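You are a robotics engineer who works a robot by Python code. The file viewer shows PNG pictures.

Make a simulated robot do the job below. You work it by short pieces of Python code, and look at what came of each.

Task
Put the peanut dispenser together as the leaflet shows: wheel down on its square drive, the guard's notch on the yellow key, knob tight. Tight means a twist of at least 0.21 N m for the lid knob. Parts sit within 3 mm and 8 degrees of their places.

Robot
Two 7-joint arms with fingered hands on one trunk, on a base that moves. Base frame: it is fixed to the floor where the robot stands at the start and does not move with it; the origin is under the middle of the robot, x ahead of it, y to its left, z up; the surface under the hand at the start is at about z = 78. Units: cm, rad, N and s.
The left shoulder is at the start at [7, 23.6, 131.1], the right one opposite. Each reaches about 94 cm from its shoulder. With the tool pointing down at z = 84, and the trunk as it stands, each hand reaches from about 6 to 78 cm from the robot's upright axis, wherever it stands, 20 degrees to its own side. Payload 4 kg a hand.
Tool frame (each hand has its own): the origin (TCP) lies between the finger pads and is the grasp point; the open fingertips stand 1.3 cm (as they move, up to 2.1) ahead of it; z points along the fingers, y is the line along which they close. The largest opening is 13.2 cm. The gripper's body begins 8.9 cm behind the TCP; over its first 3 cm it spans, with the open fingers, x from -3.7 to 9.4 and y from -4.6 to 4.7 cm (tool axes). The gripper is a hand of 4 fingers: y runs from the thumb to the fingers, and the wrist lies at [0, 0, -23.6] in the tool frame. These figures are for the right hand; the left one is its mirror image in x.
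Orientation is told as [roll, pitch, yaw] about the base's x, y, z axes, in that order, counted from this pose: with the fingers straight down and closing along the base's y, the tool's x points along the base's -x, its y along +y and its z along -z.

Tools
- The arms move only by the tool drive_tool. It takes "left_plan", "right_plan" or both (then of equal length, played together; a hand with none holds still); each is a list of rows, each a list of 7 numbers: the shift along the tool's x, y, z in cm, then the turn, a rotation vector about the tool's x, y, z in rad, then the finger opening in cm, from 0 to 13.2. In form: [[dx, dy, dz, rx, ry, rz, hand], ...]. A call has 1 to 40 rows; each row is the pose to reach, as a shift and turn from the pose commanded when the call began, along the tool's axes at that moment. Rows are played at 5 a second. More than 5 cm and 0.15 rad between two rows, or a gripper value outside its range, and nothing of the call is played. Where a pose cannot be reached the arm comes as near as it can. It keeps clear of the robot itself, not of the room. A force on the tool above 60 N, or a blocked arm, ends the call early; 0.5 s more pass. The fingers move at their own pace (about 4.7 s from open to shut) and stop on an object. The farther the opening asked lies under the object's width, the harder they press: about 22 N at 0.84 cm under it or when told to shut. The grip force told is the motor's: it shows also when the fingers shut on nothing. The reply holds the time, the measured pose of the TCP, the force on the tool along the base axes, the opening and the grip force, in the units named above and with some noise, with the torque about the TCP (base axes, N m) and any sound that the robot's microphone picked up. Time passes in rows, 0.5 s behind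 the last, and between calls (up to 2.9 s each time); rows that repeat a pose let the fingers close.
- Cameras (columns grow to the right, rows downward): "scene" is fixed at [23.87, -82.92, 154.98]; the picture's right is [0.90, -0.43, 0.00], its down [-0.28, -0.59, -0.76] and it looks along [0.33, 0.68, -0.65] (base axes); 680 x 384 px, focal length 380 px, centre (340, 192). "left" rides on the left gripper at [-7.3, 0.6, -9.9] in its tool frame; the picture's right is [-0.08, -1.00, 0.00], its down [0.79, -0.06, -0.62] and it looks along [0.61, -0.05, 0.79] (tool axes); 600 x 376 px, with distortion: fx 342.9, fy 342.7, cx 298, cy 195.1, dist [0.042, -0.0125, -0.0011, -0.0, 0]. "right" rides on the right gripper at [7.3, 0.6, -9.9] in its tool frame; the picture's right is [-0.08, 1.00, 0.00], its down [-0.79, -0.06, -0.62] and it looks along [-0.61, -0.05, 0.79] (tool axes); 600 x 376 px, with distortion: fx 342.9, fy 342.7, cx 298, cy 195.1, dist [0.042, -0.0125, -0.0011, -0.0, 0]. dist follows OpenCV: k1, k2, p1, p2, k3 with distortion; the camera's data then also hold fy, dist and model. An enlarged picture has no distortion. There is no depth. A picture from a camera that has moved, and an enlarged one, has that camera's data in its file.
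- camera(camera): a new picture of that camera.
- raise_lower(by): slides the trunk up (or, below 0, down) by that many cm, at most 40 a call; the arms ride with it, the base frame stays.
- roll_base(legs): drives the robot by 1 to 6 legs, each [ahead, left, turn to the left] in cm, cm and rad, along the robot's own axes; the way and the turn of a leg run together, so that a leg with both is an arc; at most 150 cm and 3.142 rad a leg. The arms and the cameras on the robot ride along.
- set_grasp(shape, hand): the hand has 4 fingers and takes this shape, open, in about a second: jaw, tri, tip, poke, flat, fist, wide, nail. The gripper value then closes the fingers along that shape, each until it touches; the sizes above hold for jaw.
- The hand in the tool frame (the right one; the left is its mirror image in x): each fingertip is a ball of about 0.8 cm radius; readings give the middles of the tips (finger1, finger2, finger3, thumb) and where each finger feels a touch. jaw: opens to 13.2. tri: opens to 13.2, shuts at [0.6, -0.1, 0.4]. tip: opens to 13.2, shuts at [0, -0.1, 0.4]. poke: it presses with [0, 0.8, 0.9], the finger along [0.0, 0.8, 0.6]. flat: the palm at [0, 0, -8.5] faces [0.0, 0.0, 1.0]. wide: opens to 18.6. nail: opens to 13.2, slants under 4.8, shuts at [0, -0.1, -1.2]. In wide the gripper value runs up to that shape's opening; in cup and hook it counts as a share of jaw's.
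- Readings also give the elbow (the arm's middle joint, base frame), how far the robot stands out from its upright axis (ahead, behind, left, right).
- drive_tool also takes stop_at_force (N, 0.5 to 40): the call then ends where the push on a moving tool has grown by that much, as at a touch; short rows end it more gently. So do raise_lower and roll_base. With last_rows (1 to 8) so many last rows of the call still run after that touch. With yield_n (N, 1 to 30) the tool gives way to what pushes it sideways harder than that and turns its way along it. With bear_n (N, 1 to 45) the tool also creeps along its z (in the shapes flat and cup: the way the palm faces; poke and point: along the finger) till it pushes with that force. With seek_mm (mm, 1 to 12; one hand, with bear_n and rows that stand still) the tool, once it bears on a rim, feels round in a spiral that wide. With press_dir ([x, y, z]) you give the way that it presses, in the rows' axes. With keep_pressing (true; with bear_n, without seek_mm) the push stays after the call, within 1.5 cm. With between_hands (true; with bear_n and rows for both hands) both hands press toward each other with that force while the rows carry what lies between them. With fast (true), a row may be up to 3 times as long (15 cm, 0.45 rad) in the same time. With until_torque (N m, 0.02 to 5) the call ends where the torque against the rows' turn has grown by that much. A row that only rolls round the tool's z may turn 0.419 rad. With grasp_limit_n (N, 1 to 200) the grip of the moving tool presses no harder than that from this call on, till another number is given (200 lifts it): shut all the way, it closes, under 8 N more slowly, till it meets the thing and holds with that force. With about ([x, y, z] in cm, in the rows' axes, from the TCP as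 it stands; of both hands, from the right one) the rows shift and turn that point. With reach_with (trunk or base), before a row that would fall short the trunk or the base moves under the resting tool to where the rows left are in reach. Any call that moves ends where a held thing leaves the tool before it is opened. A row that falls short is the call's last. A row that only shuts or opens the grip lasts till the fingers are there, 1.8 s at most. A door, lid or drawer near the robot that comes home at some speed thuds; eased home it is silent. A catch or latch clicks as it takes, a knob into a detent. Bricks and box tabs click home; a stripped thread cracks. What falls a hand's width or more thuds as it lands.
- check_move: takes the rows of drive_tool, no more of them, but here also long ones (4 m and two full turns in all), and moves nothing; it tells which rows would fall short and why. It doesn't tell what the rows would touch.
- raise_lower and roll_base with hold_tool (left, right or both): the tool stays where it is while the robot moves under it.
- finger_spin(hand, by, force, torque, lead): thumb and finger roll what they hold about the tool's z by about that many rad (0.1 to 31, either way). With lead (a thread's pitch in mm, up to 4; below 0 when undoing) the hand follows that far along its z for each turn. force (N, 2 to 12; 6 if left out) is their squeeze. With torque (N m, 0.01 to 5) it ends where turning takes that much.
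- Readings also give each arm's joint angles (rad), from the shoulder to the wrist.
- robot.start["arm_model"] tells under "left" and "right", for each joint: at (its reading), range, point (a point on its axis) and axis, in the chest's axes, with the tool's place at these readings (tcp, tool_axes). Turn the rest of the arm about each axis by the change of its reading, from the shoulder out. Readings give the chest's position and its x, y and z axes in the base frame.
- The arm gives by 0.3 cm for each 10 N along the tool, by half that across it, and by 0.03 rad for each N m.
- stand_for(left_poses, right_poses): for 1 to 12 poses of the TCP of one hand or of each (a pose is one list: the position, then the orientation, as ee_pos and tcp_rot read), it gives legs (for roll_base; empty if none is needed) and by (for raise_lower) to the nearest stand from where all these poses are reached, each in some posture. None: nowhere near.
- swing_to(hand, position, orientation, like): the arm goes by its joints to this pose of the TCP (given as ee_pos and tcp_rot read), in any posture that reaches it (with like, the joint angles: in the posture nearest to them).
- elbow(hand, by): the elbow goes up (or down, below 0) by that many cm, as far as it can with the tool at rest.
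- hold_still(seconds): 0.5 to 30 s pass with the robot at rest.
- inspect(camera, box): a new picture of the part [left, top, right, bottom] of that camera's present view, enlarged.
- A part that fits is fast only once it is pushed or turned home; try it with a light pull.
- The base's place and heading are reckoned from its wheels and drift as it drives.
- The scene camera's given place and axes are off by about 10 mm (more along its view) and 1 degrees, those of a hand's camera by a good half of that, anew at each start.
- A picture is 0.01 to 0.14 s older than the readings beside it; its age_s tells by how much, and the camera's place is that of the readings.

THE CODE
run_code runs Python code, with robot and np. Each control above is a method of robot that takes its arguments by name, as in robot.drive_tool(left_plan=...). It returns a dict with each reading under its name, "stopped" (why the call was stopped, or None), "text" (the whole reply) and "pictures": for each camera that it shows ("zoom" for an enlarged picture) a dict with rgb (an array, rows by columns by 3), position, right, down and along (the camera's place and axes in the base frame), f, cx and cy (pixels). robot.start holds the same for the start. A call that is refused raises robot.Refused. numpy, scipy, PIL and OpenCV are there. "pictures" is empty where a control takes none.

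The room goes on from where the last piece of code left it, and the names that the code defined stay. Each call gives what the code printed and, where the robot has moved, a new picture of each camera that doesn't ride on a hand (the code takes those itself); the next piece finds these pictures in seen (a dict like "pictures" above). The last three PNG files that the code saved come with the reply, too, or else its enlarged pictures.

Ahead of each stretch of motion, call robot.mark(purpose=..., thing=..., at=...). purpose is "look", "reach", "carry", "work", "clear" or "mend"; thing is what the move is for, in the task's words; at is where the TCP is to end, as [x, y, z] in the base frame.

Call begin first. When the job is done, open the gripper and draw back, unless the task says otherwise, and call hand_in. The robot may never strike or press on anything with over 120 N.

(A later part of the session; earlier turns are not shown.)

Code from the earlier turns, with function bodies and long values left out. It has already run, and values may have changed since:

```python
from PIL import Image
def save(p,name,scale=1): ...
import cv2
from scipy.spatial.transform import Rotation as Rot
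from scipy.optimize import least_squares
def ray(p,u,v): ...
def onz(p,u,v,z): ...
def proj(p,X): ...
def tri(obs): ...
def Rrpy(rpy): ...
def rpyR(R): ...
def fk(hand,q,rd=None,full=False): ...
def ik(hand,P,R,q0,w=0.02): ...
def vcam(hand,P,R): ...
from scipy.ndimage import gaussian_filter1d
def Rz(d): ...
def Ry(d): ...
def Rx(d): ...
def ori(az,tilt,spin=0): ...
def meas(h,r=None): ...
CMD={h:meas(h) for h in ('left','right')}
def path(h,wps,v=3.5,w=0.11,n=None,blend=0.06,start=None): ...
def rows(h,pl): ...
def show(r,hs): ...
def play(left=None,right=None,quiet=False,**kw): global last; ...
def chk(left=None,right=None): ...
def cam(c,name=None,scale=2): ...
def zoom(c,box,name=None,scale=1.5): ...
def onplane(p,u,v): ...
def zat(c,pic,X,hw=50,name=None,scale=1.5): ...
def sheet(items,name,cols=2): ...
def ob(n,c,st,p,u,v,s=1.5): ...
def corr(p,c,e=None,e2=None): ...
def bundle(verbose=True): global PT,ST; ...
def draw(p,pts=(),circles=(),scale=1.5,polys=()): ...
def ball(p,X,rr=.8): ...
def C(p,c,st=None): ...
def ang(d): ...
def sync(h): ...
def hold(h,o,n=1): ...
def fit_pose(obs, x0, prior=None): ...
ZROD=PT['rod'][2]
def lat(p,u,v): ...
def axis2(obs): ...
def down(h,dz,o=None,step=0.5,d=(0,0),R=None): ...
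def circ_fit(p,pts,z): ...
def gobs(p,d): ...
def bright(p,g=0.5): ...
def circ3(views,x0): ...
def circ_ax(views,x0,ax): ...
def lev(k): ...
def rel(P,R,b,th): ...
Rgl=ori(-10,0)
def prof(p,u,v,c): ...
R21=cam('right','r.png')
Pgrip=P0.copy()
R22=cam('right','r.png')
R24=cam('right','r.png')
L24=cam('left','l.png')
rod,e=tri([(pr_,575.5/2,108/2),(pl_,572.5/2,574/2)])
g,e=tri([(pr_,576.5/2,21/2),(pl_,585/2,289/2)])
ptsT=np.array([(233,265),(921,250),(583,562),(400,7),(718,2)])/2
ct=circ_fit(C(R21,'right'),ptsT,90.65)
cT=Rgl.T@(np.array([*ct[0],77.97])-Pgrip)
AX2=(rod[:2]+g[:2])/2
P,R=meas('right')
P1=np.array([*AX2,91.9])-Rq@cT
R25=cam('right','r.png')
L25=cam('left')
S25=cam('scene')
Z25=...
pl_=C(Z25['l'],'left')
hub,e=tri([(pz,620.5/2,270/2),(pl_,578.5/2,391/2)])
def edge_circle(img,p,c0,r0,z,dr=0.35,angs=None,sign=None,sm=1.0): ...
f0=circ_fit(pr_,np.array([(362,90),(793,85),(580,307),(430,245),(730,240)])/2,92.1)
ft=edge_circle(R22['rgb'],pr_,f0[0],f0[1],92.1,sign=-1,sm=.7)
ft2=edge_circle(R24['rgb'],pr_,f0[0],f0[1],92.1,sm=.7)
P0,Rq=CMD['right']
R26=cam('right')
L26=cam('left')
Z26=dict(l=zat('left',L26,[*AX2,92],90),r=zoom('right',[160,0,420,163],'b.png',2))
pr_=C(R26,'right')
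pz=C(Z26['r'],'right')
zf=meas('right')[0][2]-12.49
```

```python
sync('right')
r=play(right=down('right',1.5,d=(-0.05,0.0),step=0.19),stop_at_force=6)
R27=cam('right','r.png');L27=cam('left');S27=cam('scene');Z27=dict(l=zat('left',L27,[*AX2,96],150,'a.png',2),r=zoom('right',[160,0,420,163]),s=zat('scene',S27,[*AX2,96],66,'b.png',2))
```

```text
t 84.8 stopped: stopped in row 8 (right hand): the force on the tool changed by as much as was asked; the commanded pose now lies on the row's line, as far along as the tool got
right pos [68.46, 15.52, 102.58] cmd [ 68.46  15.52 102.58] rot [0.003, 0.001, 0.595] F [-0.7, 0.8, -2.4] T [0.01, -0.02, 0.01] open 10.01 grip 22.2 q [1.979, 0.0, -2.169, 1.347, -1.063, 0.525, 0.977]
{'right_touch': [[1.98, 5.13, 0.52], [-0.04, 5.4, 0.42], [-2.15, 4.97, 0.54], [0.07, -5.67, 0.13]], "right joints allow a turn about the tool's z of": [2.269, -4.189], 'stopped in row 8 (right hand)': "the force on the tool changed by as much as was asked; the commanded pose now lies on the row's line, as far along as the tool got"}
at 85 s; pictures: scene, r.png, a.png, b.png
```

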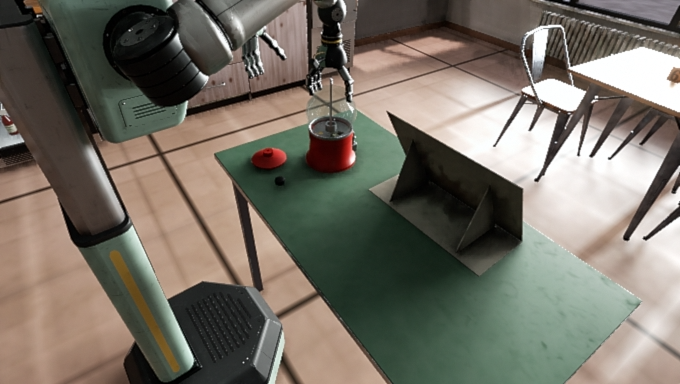

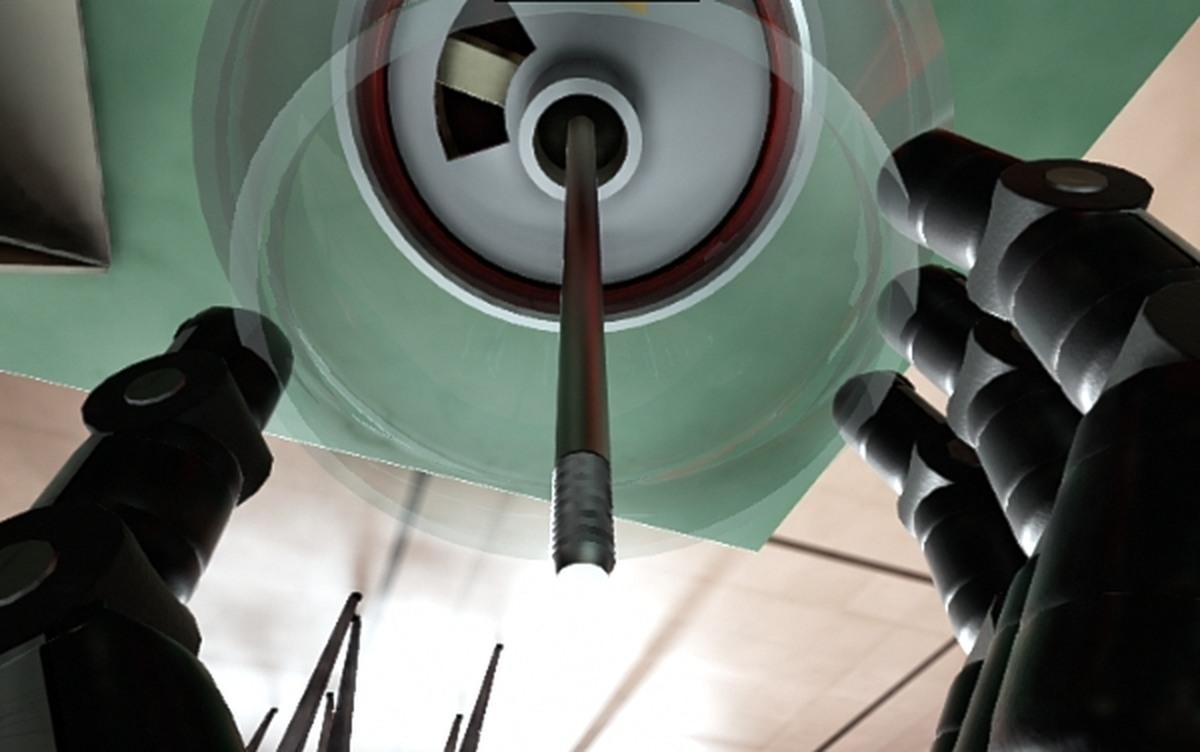

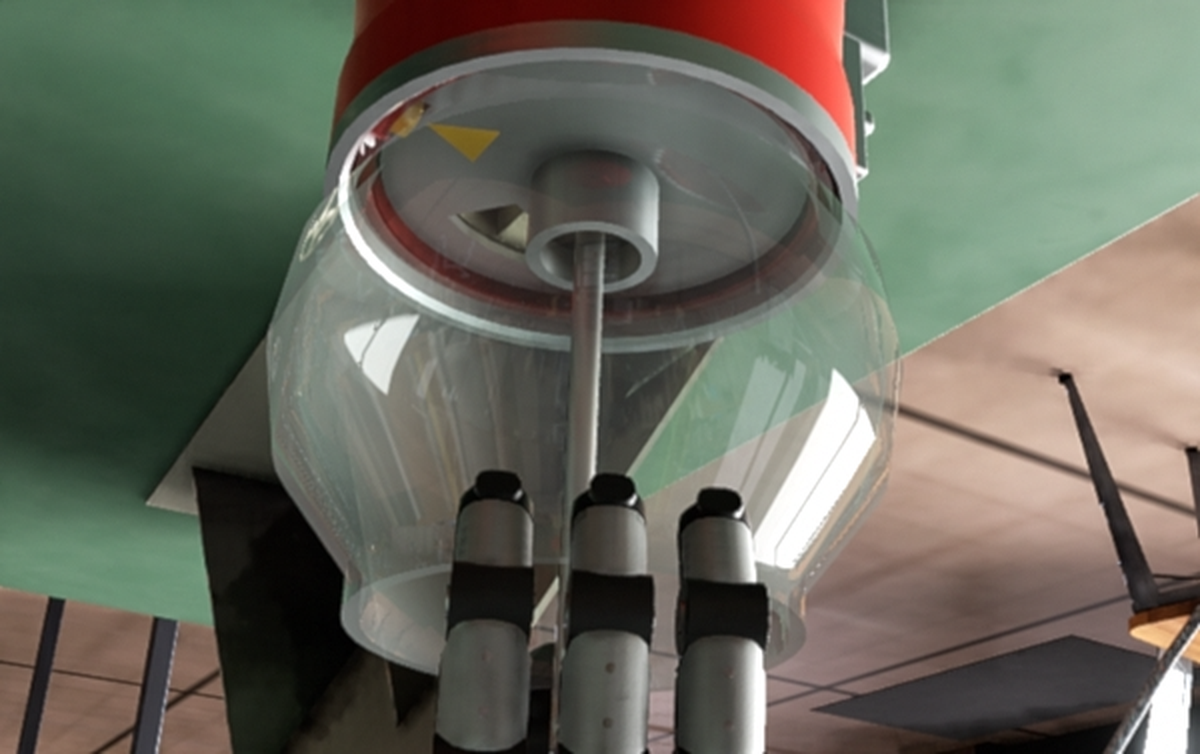

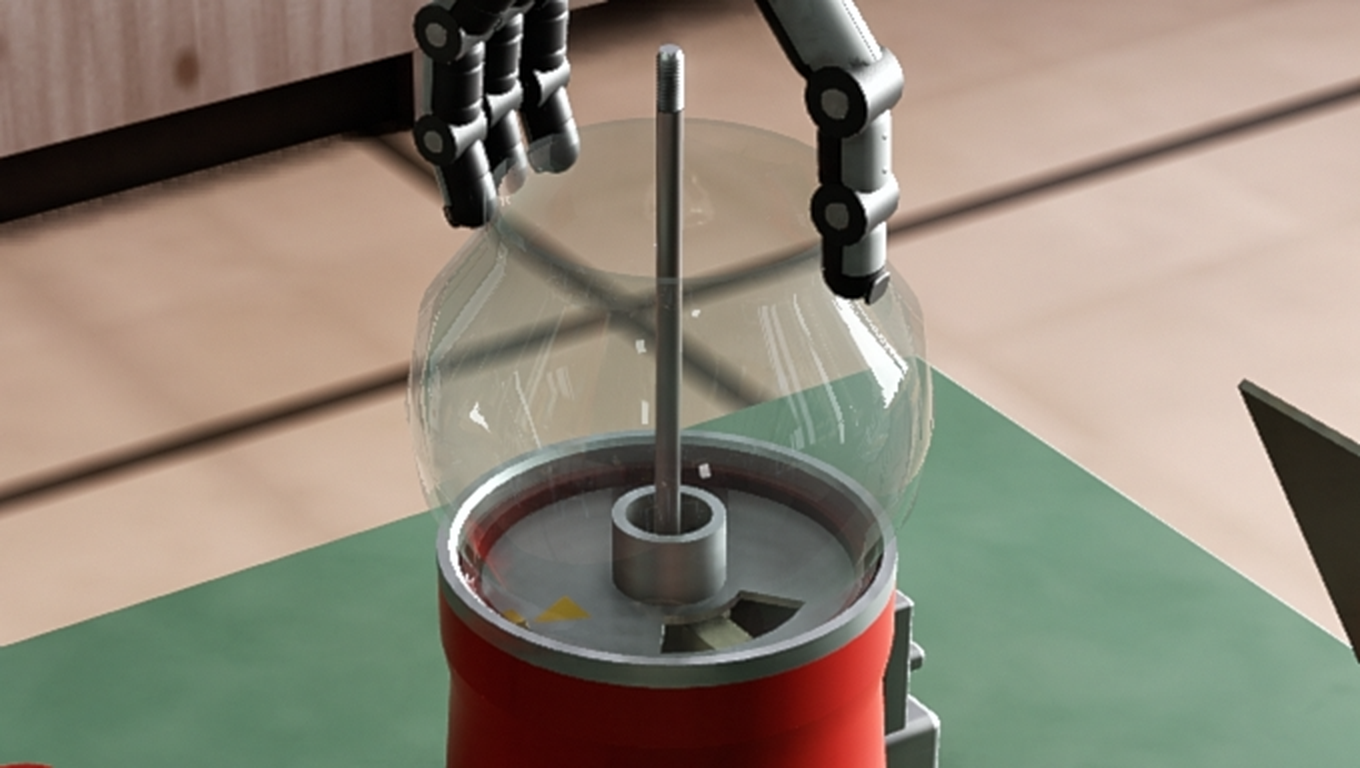

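```python
P0,Rq=CMD['right']
PRo=np.array([62.8,-6.0,109.5]);RRo=ori(75,28)
robot.mark(purpose='clear',thing='globe',at=list(PRo))
r=play(right=[(P0,Rq,11.2),(P0,Rq,13.2)],quiet=True);print(r['right_opening'])
LID=PT['lid']+[0.12,-0.17,0];KN=PT['knob']+[0.12,-0.17,0]
Rld=ori(150,0);Pld=np.array([*LID[:2],LID[2]-0.7+0.43])
robot.mark(purpose='reach',thing='lid',at=list(Pld))
r=robot.set_grasp(shape='tip',hand='left');last=r
n=15
pr=path('right',[(P0+[-.3,-.2,5],Rq,None),(P0+[-2,-3,10],ori(42,6),None),(PRo,RRo,None)],n=n,blend=0.06)
pl=path('left',[([50,26,96],ori(-38,10,180),8.5),(Pld+[0,0,5],Rld,5.6)],n=n,blend=0.1)
chk(left=pl,right=pr)
r=play(left=pl,right=pr)
L28=cam('left','l.png');R28=cam('right','r.png');S28=cam('scene');Z28=dict(s=zat('scene',S28,[*AX2,96],66,'b.png',2));rd28=last
```

```text
13.19
every row is in reach
left fingertips at the last pose, as now bent (base frame): [[41.8, 15.6, 87.8], [45.1, 16.8, 86.3], [45.8, 13.3, 87.8], [52.6, 29.8, 86.5]]
right fingertips at the last pose, as now bent (base frame): [[55.2, -5.8, 107.9], [55.7, -3.8, 109.0], [56.3, -1.8, 109.9], [70.2, -7.8, 109.0]]
t 91.7 stopped: None
left pos [48.85, 23.26, 86.79] cmd [48.789 23.302 86.81 ] rot [0.002, -0.001, 2.62] F [-0.3, -0.3, -0.5] T [-0.01, -0.02, 0.0] open 5.51 grip 0.1 q [1.513, 0.531, -1.943, 2.025, -1.225, -0.22, 0.731]
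right pos [62.98, -6.08, 109.46] cmd [ 62.8  -6.  109.5] rot [0.001, -0.488, 1.306] F [0.5, -0.6, 0.2] T [0.01, 0.02, 0.0] open 13.19 grip 0.1 q [2.217, 1.115, -2.136, 2.22, -0.927, 0.225, 0.063]
{"left joints allow a turn about the tool's z of": [3.84, -2.269], "right joints allow a turn about the tool's z of": [2.967, -2.967]}
at 92 s; pictures: scene, l.png, r.png, b.png
```

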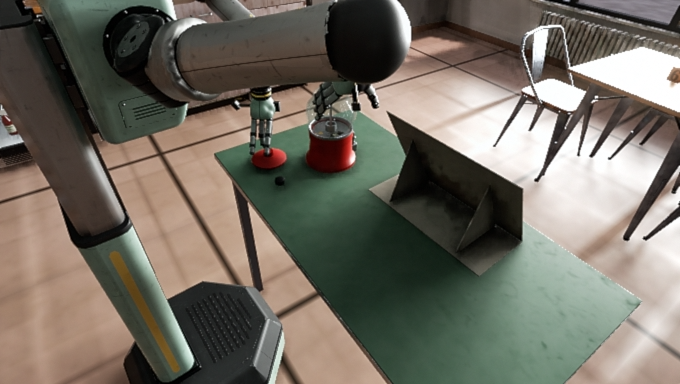

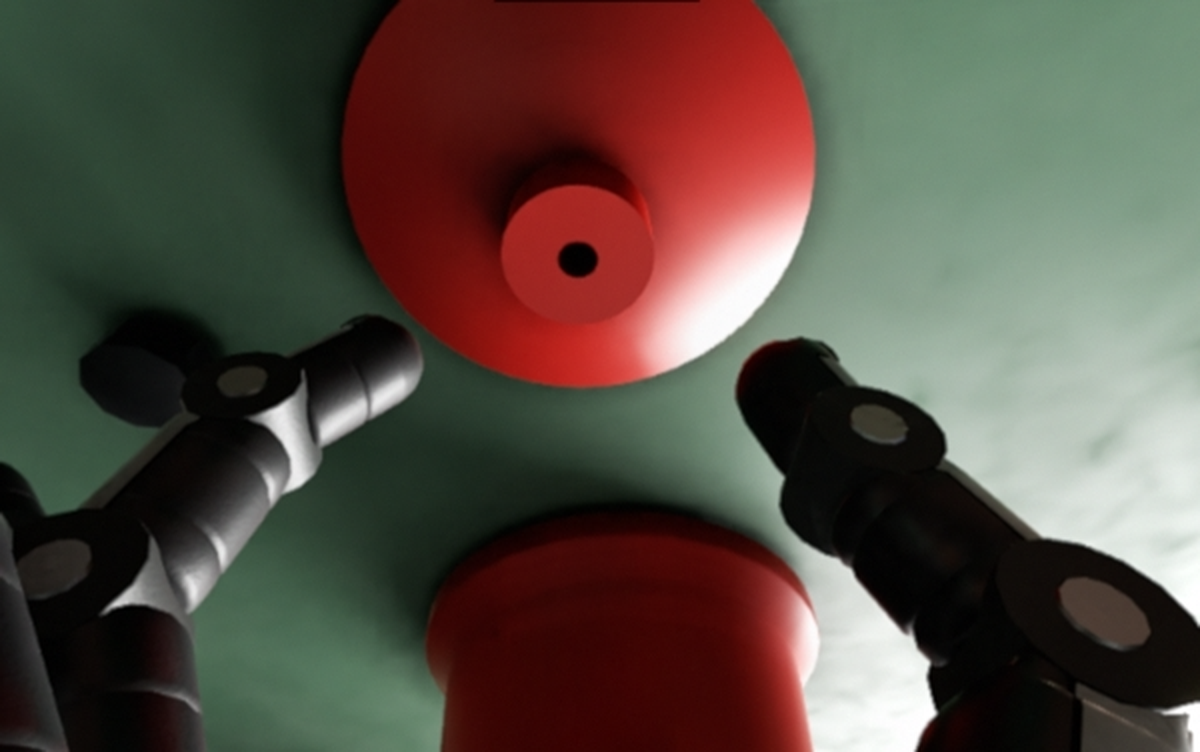

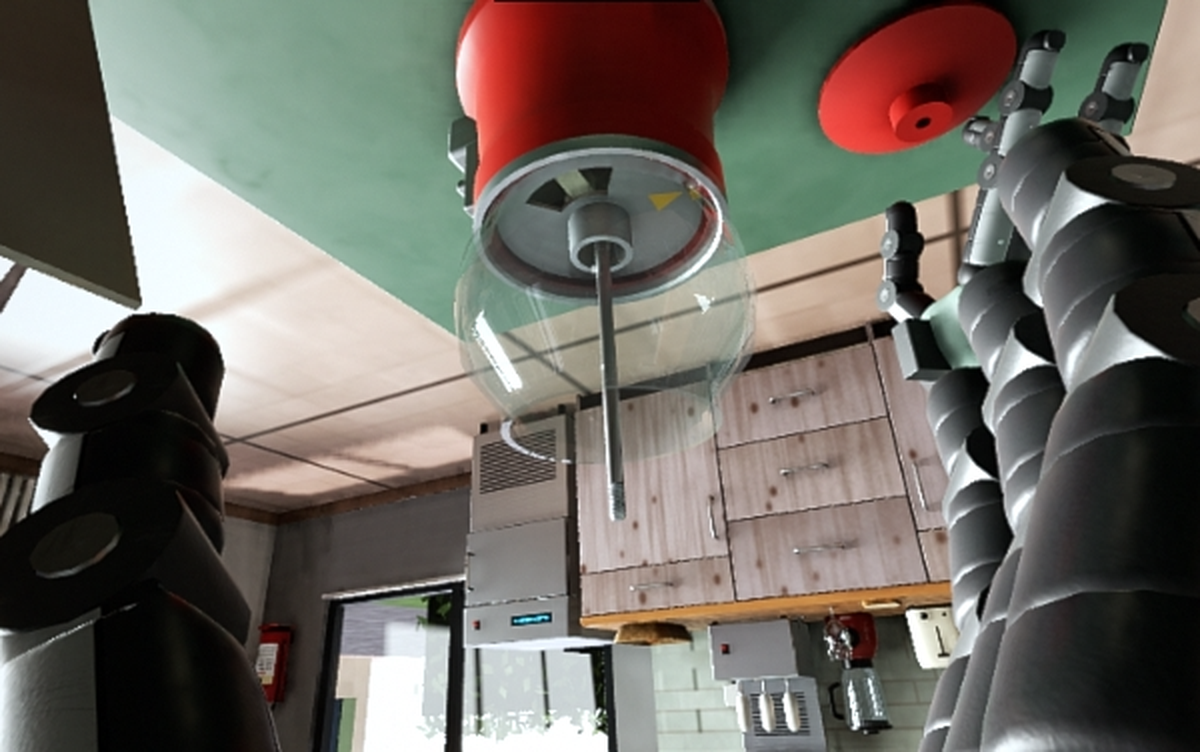

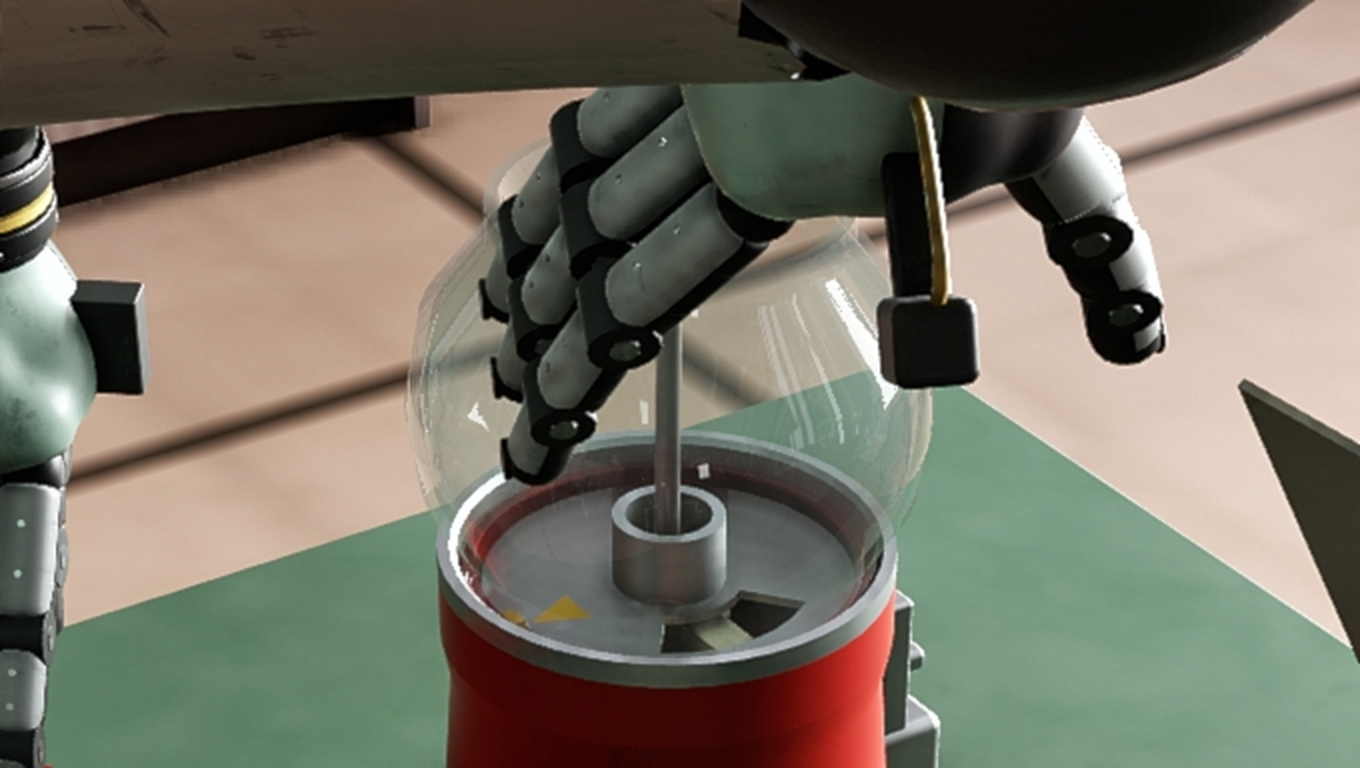

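```python
Z28['l']=zoom('left',[229,90,349,165]);Z28['r']=zoom('right',[400,0,520,85]);Z28['k']=zoom('left',[25,150,135,220]);Z28['rod']=zoom('right',[225,170,385,270])
Z28['sk']=zat('scene',S28,PT['knob'],56)
pl_=C(L28,'left');pr_=C(R28,'right')
LID,e=tri([(pl_,578/2,259.5/2),(pr_,923/2,122/2)]);print(LID,e)
pz=C(Z28['l'],'left')
print('bore',edge_circle(pz['rgb'],pz,LID[:2],.47,LID[2],dr=.2,sign=1),'boss',circ_fit(pl_,np.array([(500,255),(655,252),(578,324),(578,184)])/2,LID[2]))
print('rim',circ3([(pl_,np.array([(342,150),(816,155),(585,388),(398,2),(757,2)])/2),(pr_,np.array([(818,110),(875,154),(1017,45),(960,3)])/2)],[*LID[:2],79,6]))
sheet([bright(Z28['k'],.5),bright(Z28['sk'],.5),Z28['rod'],Z28['r']],'a.png')
sync('left');Pld=np.array([*LID[:2],LID[2]-0.7+0.43])
r=play(left=path('left',[(Pld,Rld,4.9)],v=1.6))
P,R=meas('left');print(R.T@(LID-P))
L29=cam('left','l.png')
```

```text
[48.625 23.317 82.041] [0.1, 0.1]
bore (array([48.725, 23.349,  0.451]), 60, np.float64(0.0028147566481034336)) boss (array([48.704, 23.353]), np.float64(1.7125663773949071), np.float64(0.00667967658509494))
rim (array([48.671, 23.311, 79.025,  5.952]), np.float64(0.13253857702792793))
t 93.4 stopped: None
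left pos [48.74, 23.17, 81.95] cmd [48.625 23.317 81.771] rot [0.002, -0.001, 2.619] F [0.8, 0.4, 0.6] T [-0.02, -0.02, -0.02] open 5.0 grip 0.0 q [1.419, 0.513, -1.984, 1.937, -1.152, -0.297, 0.654]
{"left joints allow a turn about the tool's z of": [3.84, -2.443]}
[-0.173 -0.07  -0.091]
at 93 s; pictures: scene, a.png, l.png
```

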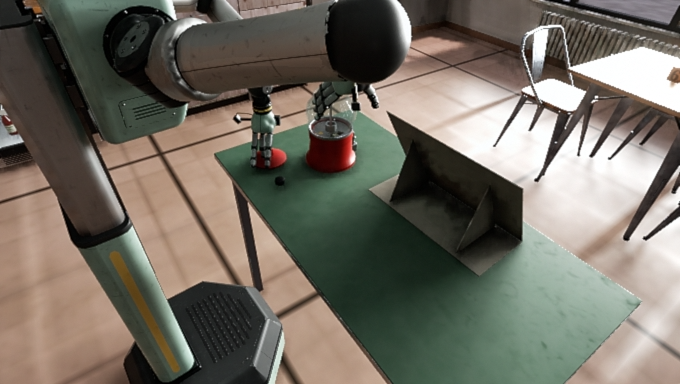

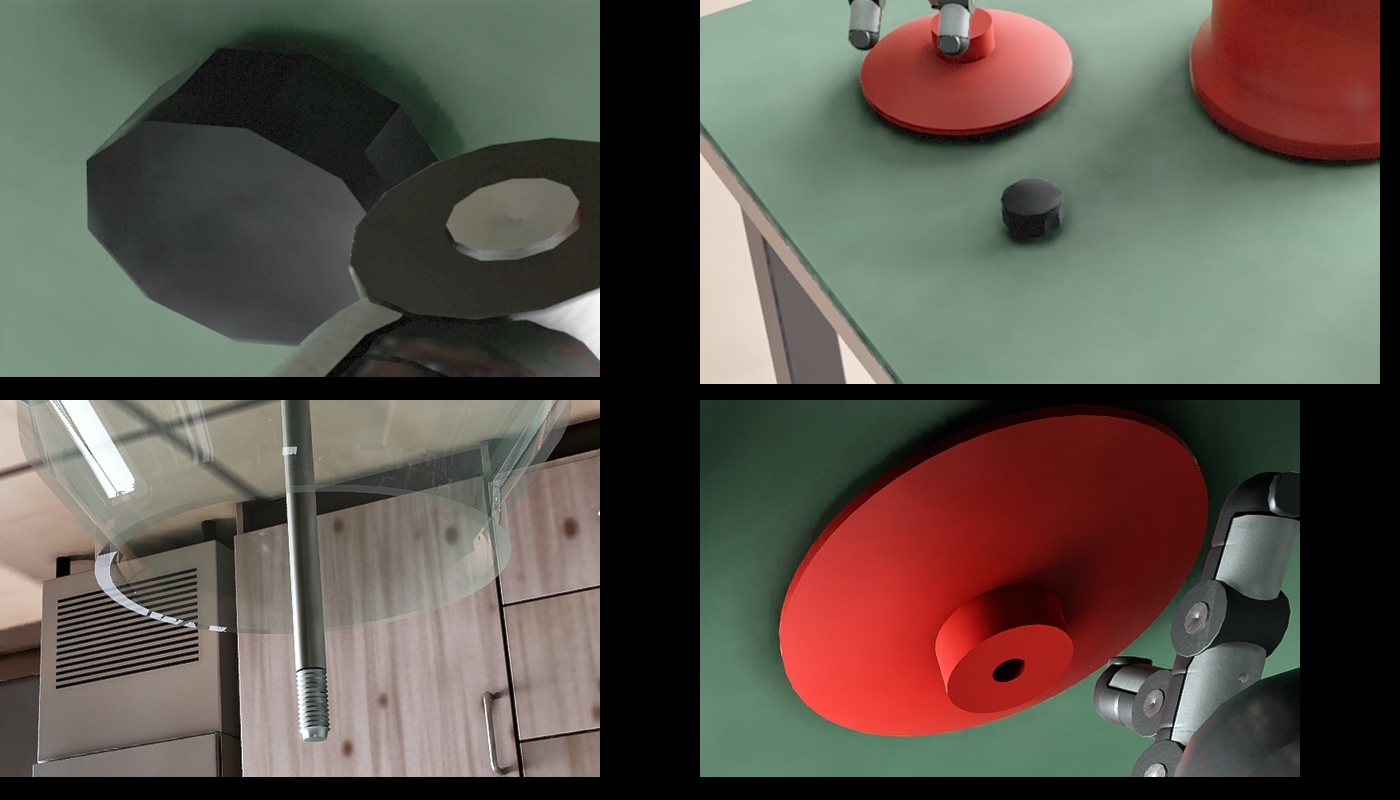

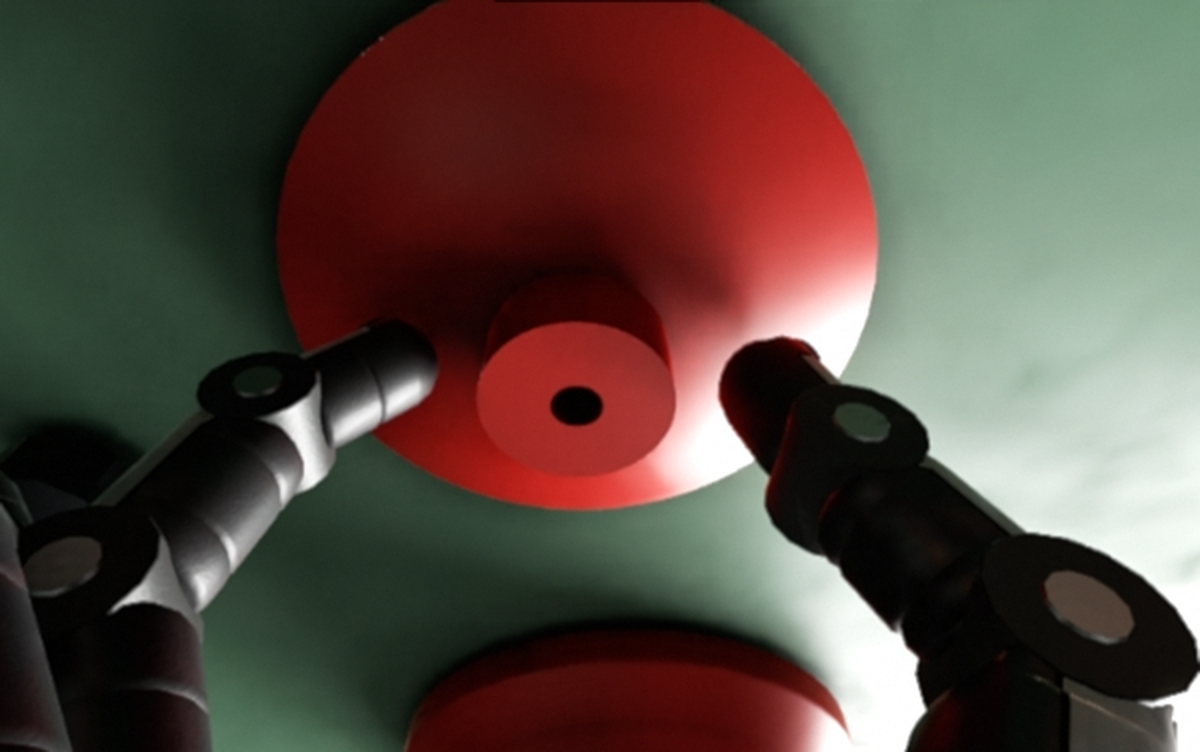

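```python
p=C(L29,'left');X=onz(p,576.5/2,405.5/2,LID[2]);P,R=meas('left');print(X,R.T@(X-P))
sync('left');d=(X-P)*0.7;Pc=CMD['left'][0]+[d[0],d[1],-0.15]
r=play(left=[(Pc,Rld,3.7),(Pc,Rld,2.4)],grasp_limit_n=16)
L30=cam('left');z30=zoom('left',[229,160,349,235]);pz=C(z30,'left')
b=edge_circle(pz['rgb'],pz,X[:2],.45,LID[2],dr=.3,sign=1);print(b)
P,R=meas('left');lT=R.T@(np.array([*b[0][:2],LID[2]])-P);print(lT)
AX2=np.array([68.6,15.52])
if r['left_finger_force']>10:
    robot.mark(purpose='carry',thing='lid',at=[*AX2,106.0])
    sync('left');P0=CMD['left'][0];Pp=np.array([*AX2,ZROD+4.1+1.0])-Rld@lT
    pl=path('left',[(P0+[0,0,10],Rld,None),([51,22.5,108],Rld,None),([58,19.7,113.2],Rld,None),(Pp,Rld,None)],v=3.0,blend=0.05)
    chk(left=pl);r=play(left=pl)
    P,R=meas('left');print('lid by readings',P+R@lT,AX2)
    L31=cam('left','l.png');R31=cam('right');Z31=dict(r=zat('right',C(R31,'right'),[*AX2,109],90,'a.png',2),l=zoom('left',[229,160,349,235]))
```

```text
[48.782 23.354 82.041] [-0.055 -0.18  -0.091]
t 95.3 stopped: None
left pos [48.72, 23.23, 81.79] cmd [48.77  23.299 81.8  ] rot [0.004, -0.001, 2.62] F [-1.2, 0.1, 0.4] T [-0.05, 0.06, 0.01] open 3.04 grip 16.1 q [1.414, 0.515, -1.986, 1.93, -1.147, -0.297, 0.646]
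{'left_touch': [None, [0.0, 1.65, 0.62], None, [-0.04, -1.74, 0.3]], "left joints allow a turn about the tool's z of": [3.84, -2.443]}
(array([48.762, 23.343,  0.457]), 60, np.float64(0.002665649193533015))
[-0.02  -0.118 -0.251]
every row is in reach
left fingertips at the last pose, as now bent (base frame): [[61.9, 8.8, 112.4], [67.4, 13.7, 111.7], [66.0, 6.7, 112.2], [69.6, 17.6, 111.8]]
t 100.1 stopped: None
left pos [68.52, 15.38, 112.18] cmd [ 68.559  15.408 112.205] rot [0.0, -0.001, 2.619] F [0.0, -0.4, -1.4] T [0.03, 0.02, 0.01] open 3.01 grip 15.6 q [2.108, 0.04, -2.07, 1.328, -1.241, 0.63, 0.524]
{'left_touch': [None, [0.0, 1.72, 0.56], None, [0.02, -1.7, 0.29]], "left joints allow a turn about the tool's z of": [3.84, -2.443]}
lid by readings [ 68.562  15.492 112.431] [68.6  15.52]
at 100 s; pictures: scene, l.png, a.png
```

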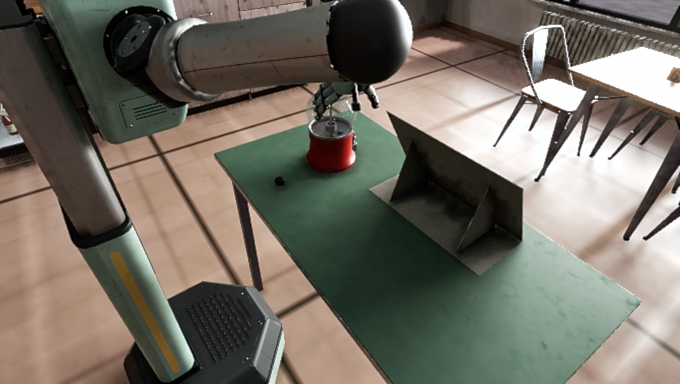

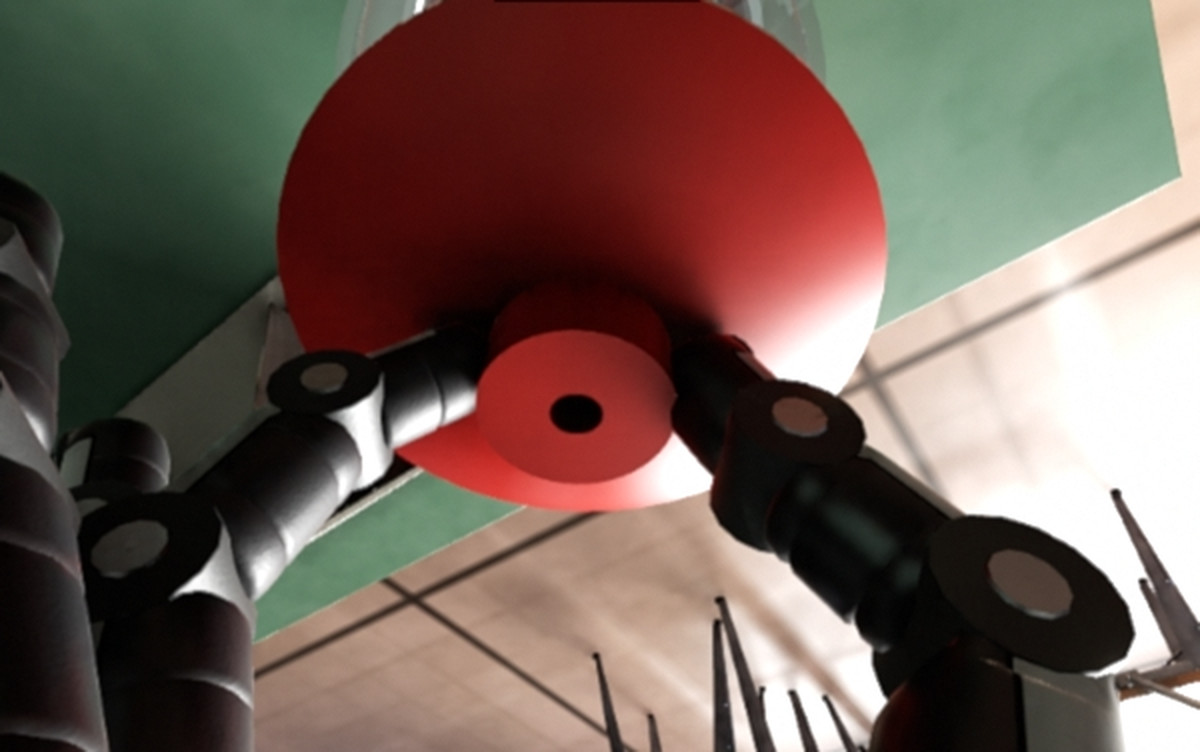

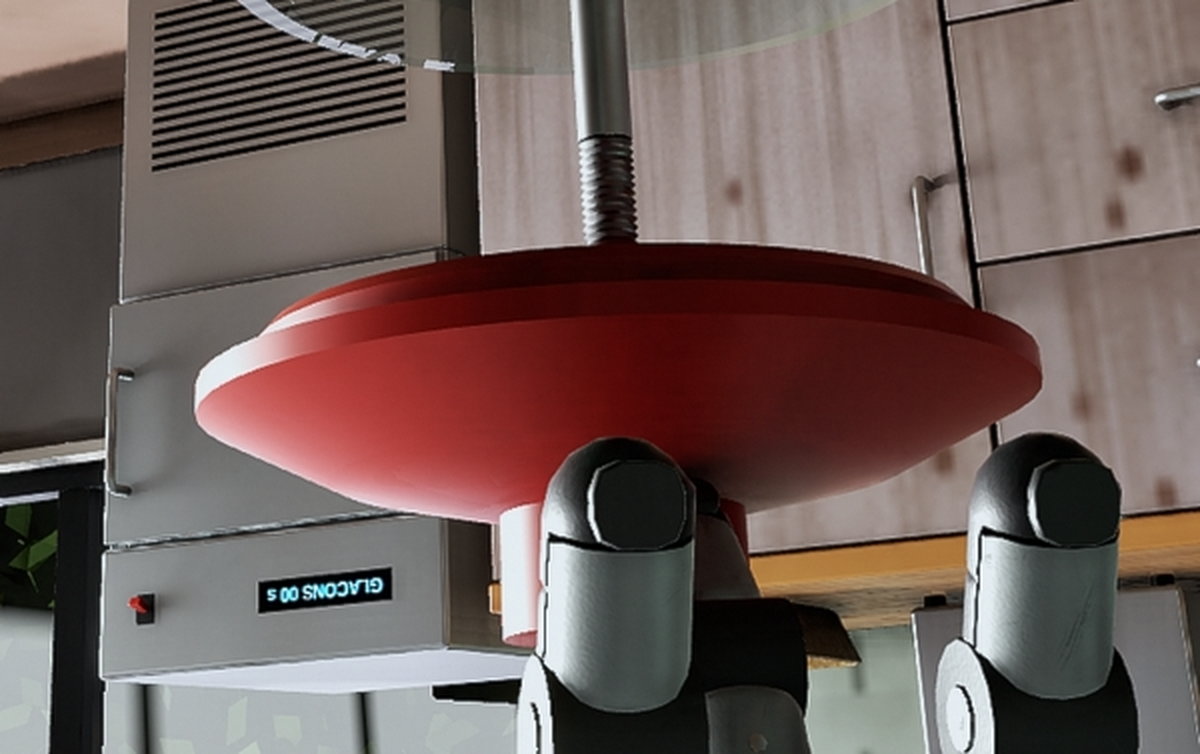

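```python
Z31['g']=zoom('left',[155,0,425,169],'a.png',2)
pl_=C(L31,'left');pr_=C(Z31['r'],'right');pz=C(Z31['l'],'left')
def lidfit(rimL,boreL,rimR,bossR,pl_,pr_,x0):
    def f(x):
        Rm_=Rot.from_rotvec([x[3],x[4],0]).as_matrix();n=Rm_[:,2];c=x[:3]-n*x[6];r=[]
        for p,pts in ((pl_,rimL),(pr_,rimR)):
            a=np.linspace(0,2*np.pi,2000);uv=proj(p,c+x[5]*np.stack([np.cos(a),np.sin(a),0*a],1)@Rm_.T).astype('float32')
            r+=[cv2.pointPolygonTest(uv.reshape(-1,1,2),(float(u),float(v)),True) for u,v in pts]
        r+=list(proj(pl_,x[:3])[0]-boreL)
        nn,dd=lat(pr_,*bossR);r.append((nn@(x[:3]-1.6*n)[:2]-dd)/.03)
        r+=[(x[5]-5.96)/.05,(x[6]-3.02)/.05]
        return np.array(r)
    s=least_squares(f,x0,diff_step=None,jac=lambda x:np.stack([(f(x+e*1e-3)-f(x-e*1e-3))/2e-3 for e in np.eye(7)],1));return s.x,s.fun
xl,res=lidfit(np.array([(277,240),(887,245),(590,512),(440,2),(712,2),(340,77),(825,85),(420,467)])/2,np.array([576.5,414])/2,np.array([(195,405),(1042,378),(640,313),(330,347),(900,324)])/2,(622/2,520/2),pl_,pr_,np.r_[AX2,112.4,0,0,5.96,3.02])
print(xl,res)
n=Rot.from_rotvec([xl[3],xl[4],0]).as_matrix()[:,2];print('bore entry',[xl[:3]-k*n for k in (2,3.5)])
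print('rod line right',lat(pr_,611/2,235/2),lat(pr_,611/2,235/2)[0]@AX2)
for uv in ((338,55),(825,75)): nn,dd=lat(pl_,uv[0]/2,uv[1]/2);print(nn,nn@AX2-dd)
```

```text
[ 68.486  15.55  112.542   0.032  -0.004   5.884   3.044] [ 0.217  0.358 -0.983  2.002  1.277  2.585  0.831 -1.007 -0.3   -5.187 -0.013 -0.891 -0.178 -1.728 -0.634 -2.889 -1.515  0.471]
bore entry [array([ 68.493,  15.613, 110.543]), array([ 68.499,  15.66 , 109.044])]
rod line right (array([-0.962,  0.271]), np.float64(-61.51859213550916)) -61.811510306872925
[0.991 0.134] 6.091455080052036
[-0.444  0.896] -6.0993383068346105
at 100 s; pictures: a.png
```

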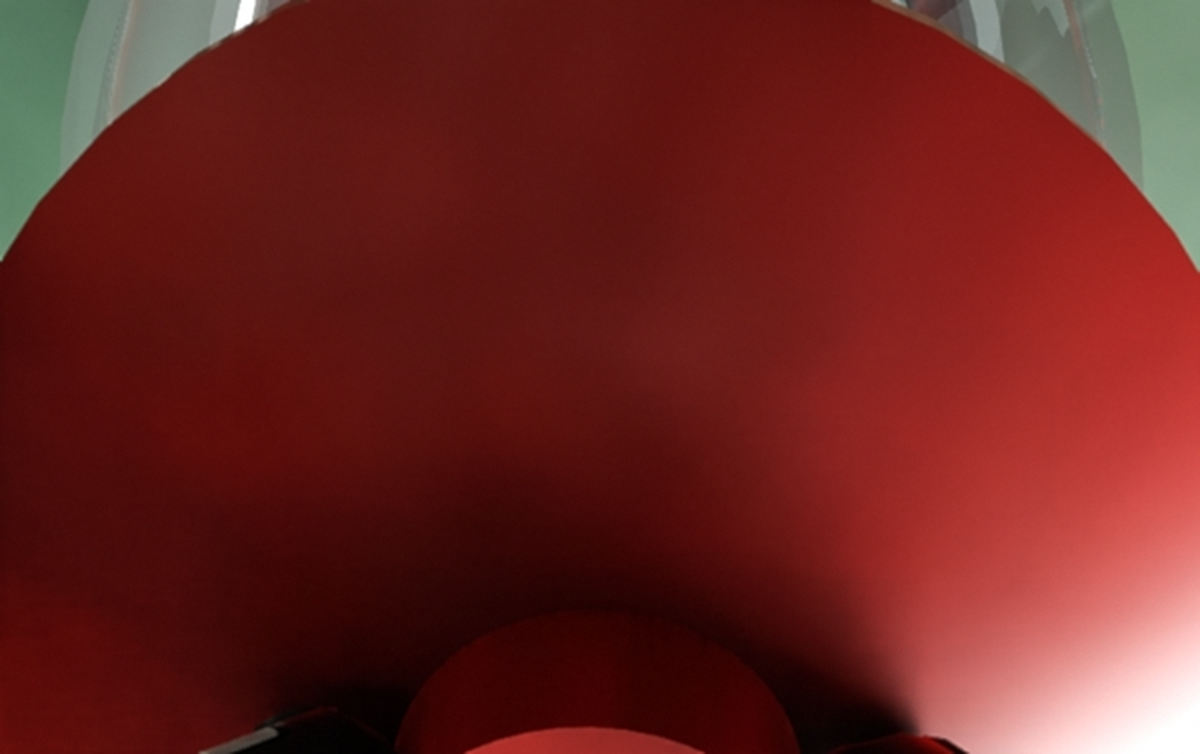

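```python
sync('left');Rld2=Rot.from_rotvec([-0.029,0.007,0]).as_matrix()@Rld
robot.mark(purpose='work',thing='lid',at=[*AX2,106.0])
r=play(left=down('left',5.2,d=(-0.05,0.03),step=0.3,R=Rld2),stop_at_force=4)
P,R=meas('left');print('lid by readings',P+R@lT,AX2)
L32=cam('left','l.png');R32=cam('right');Z32=dict(r=zat('right',C(R32,'right'),[*AX2,105.5],90,'a.png',2),l=zoom('left',[229,160,349,235]))
```

```text
t 103.5 stopped: stopped in row 15 (left hand): the force on the tool changed by as much as was asked; the commanded pose now lies on the row's line, as far along as the tool got
left pos [68.36, 15.59, 108.64] cmd [ 68.36  15.59 108.64] rot [0.024, 0.006, 2.618] F [-0.1, 0.3, -0.1] T [0.04, 0.03, 0.0] open 3.0 grip 15.1 q [2.051, 0.061, -2.084, 1.356, -1.176, 0.579, 0.555]
{'left_touch': [None, [-0.05, 1.77, 0.54], None, [-0.01, -1.64, 0.31]], "left joints allow a turn about the tool's z of": [3.84, -2.618], 'stopped in row 15 (left hand)': "the force on the tool changed by as much as was asked; the commanded pose now lies on the row's line, as far along as the tool got"}
lid by readings [ 68.403  15.708 108.888] [68.6  15.52]
at 104 s; pictures: scene, l.png, a.png
```

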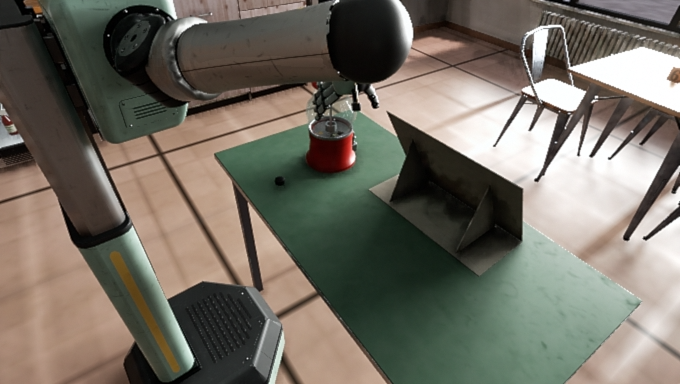

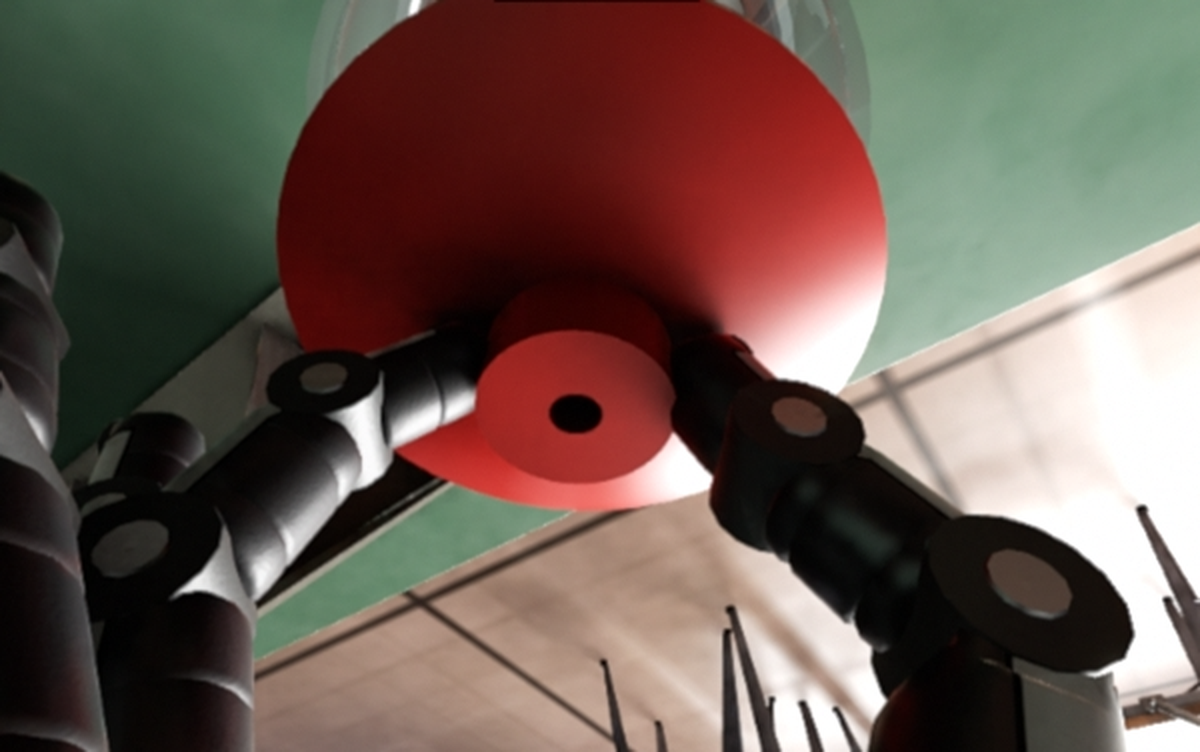

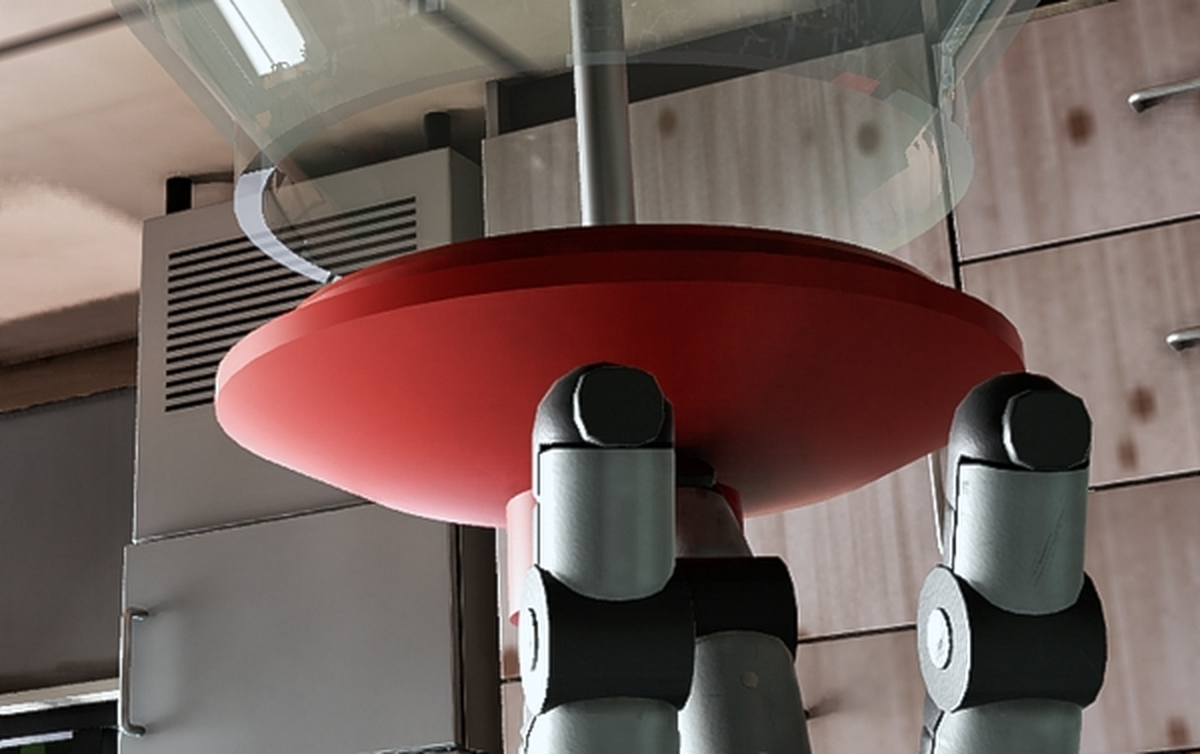

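```python
Z32['g']=zoom('left',[145,0,445,188],'a.png',2)
pl_=C(L32,'left');pr_=C(Z32['r'],'right')
xl,res=lidfit(np.array([(277,240),(887,245),(590,511),(440,2),(712,2),(340,77),(825,85),(420,467)])/2,np.array([576,414])/2,np.array([(215,403),(1027,376),(640,282)])/2,(624.5/2,515/2),pl_,pr_,np.r_[AX2,108.9,0,0,5.96,3.02])
print(xl,res)
def sph(p,uvs,zc=96.0):
    # lateral place of a body of revolution from its two silhouette edges
    u=np.array([.5,.866,0])
    def f(t):
        c=np.r_[AX2,zc]+t*u;ds=[np.linalg.norm(np.cross(c-o,d)) for o,d in (ray(p,*uv) for uv in uvs)];return ds[0]-ds[1]
    return least_squares(f,0).x
print('globe lateral',sph(C(L31,'left'),[(338/2,68/2),(825/2,70/2)]),sph(C(Z31['g'],'left'),[(60/2,150/2),(1142/2,155/2)]),sph(pl_,[(306/2,105/2),(871/2,105/2)]))
print('lid lateral',(xl[:2]-AX2)@[.5,.866])
# rod against globe, seen from above when the globe was set down
p27=C(R27,'right');z27=C(Z27['r'],'right')
print('foot',edge_circle(R22['rgb'],p27,[68.6,15.5],6.66,90.1,sign=-1,sm=.7),'neck',edge_circle(R22['rgb'],p27,[68.5,15.6],5.55,102.78,sign=-1,sm=.7))
print('rim',edge_circle(z27['rgb'],z27,AX2,7.3,91.05,sign=-1),'hub',edge_circle(z27['rgb'],z27,AX2,1.41,91.96,dr=.25,sign=1),'rod',onz(p27,583/2,583/2,107.33))
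Z32['s']=zat('scene',S28,[*AX2,100],56,'b.png',2)
```

```text
[ 68.424  15.6   108.995   0.008   0.007   5.855   3.011] [ 0.754  0.593 -0.363  1.545  0.955  2.472  0.834 -0.56  -0.64  -5.078 -0.446 -0.904  0.093 -1.813 -2.103 -0.18 ]
globe lateral [-0.022] [-0.051] [-0.062]
lid lateral -0.019121017183678153
foot (array([68.566, 15.555,  6.661]), 35, np.float64(0.008443067911180435)) neck (array([68.521, 15.571,  5.645]), 48, np.float64(0.014812939384192259))
rim (array([68.469, 15.564,  7.312]), 27, np.float64(0.014196934142315598)) hub (array([68.514, 15.579,  1.407]), 59, np.float64(0.004154968664738856)) rod [ 68.649  15.71  107.33 ]
at 104 s; pictures: a.png, b.png
```

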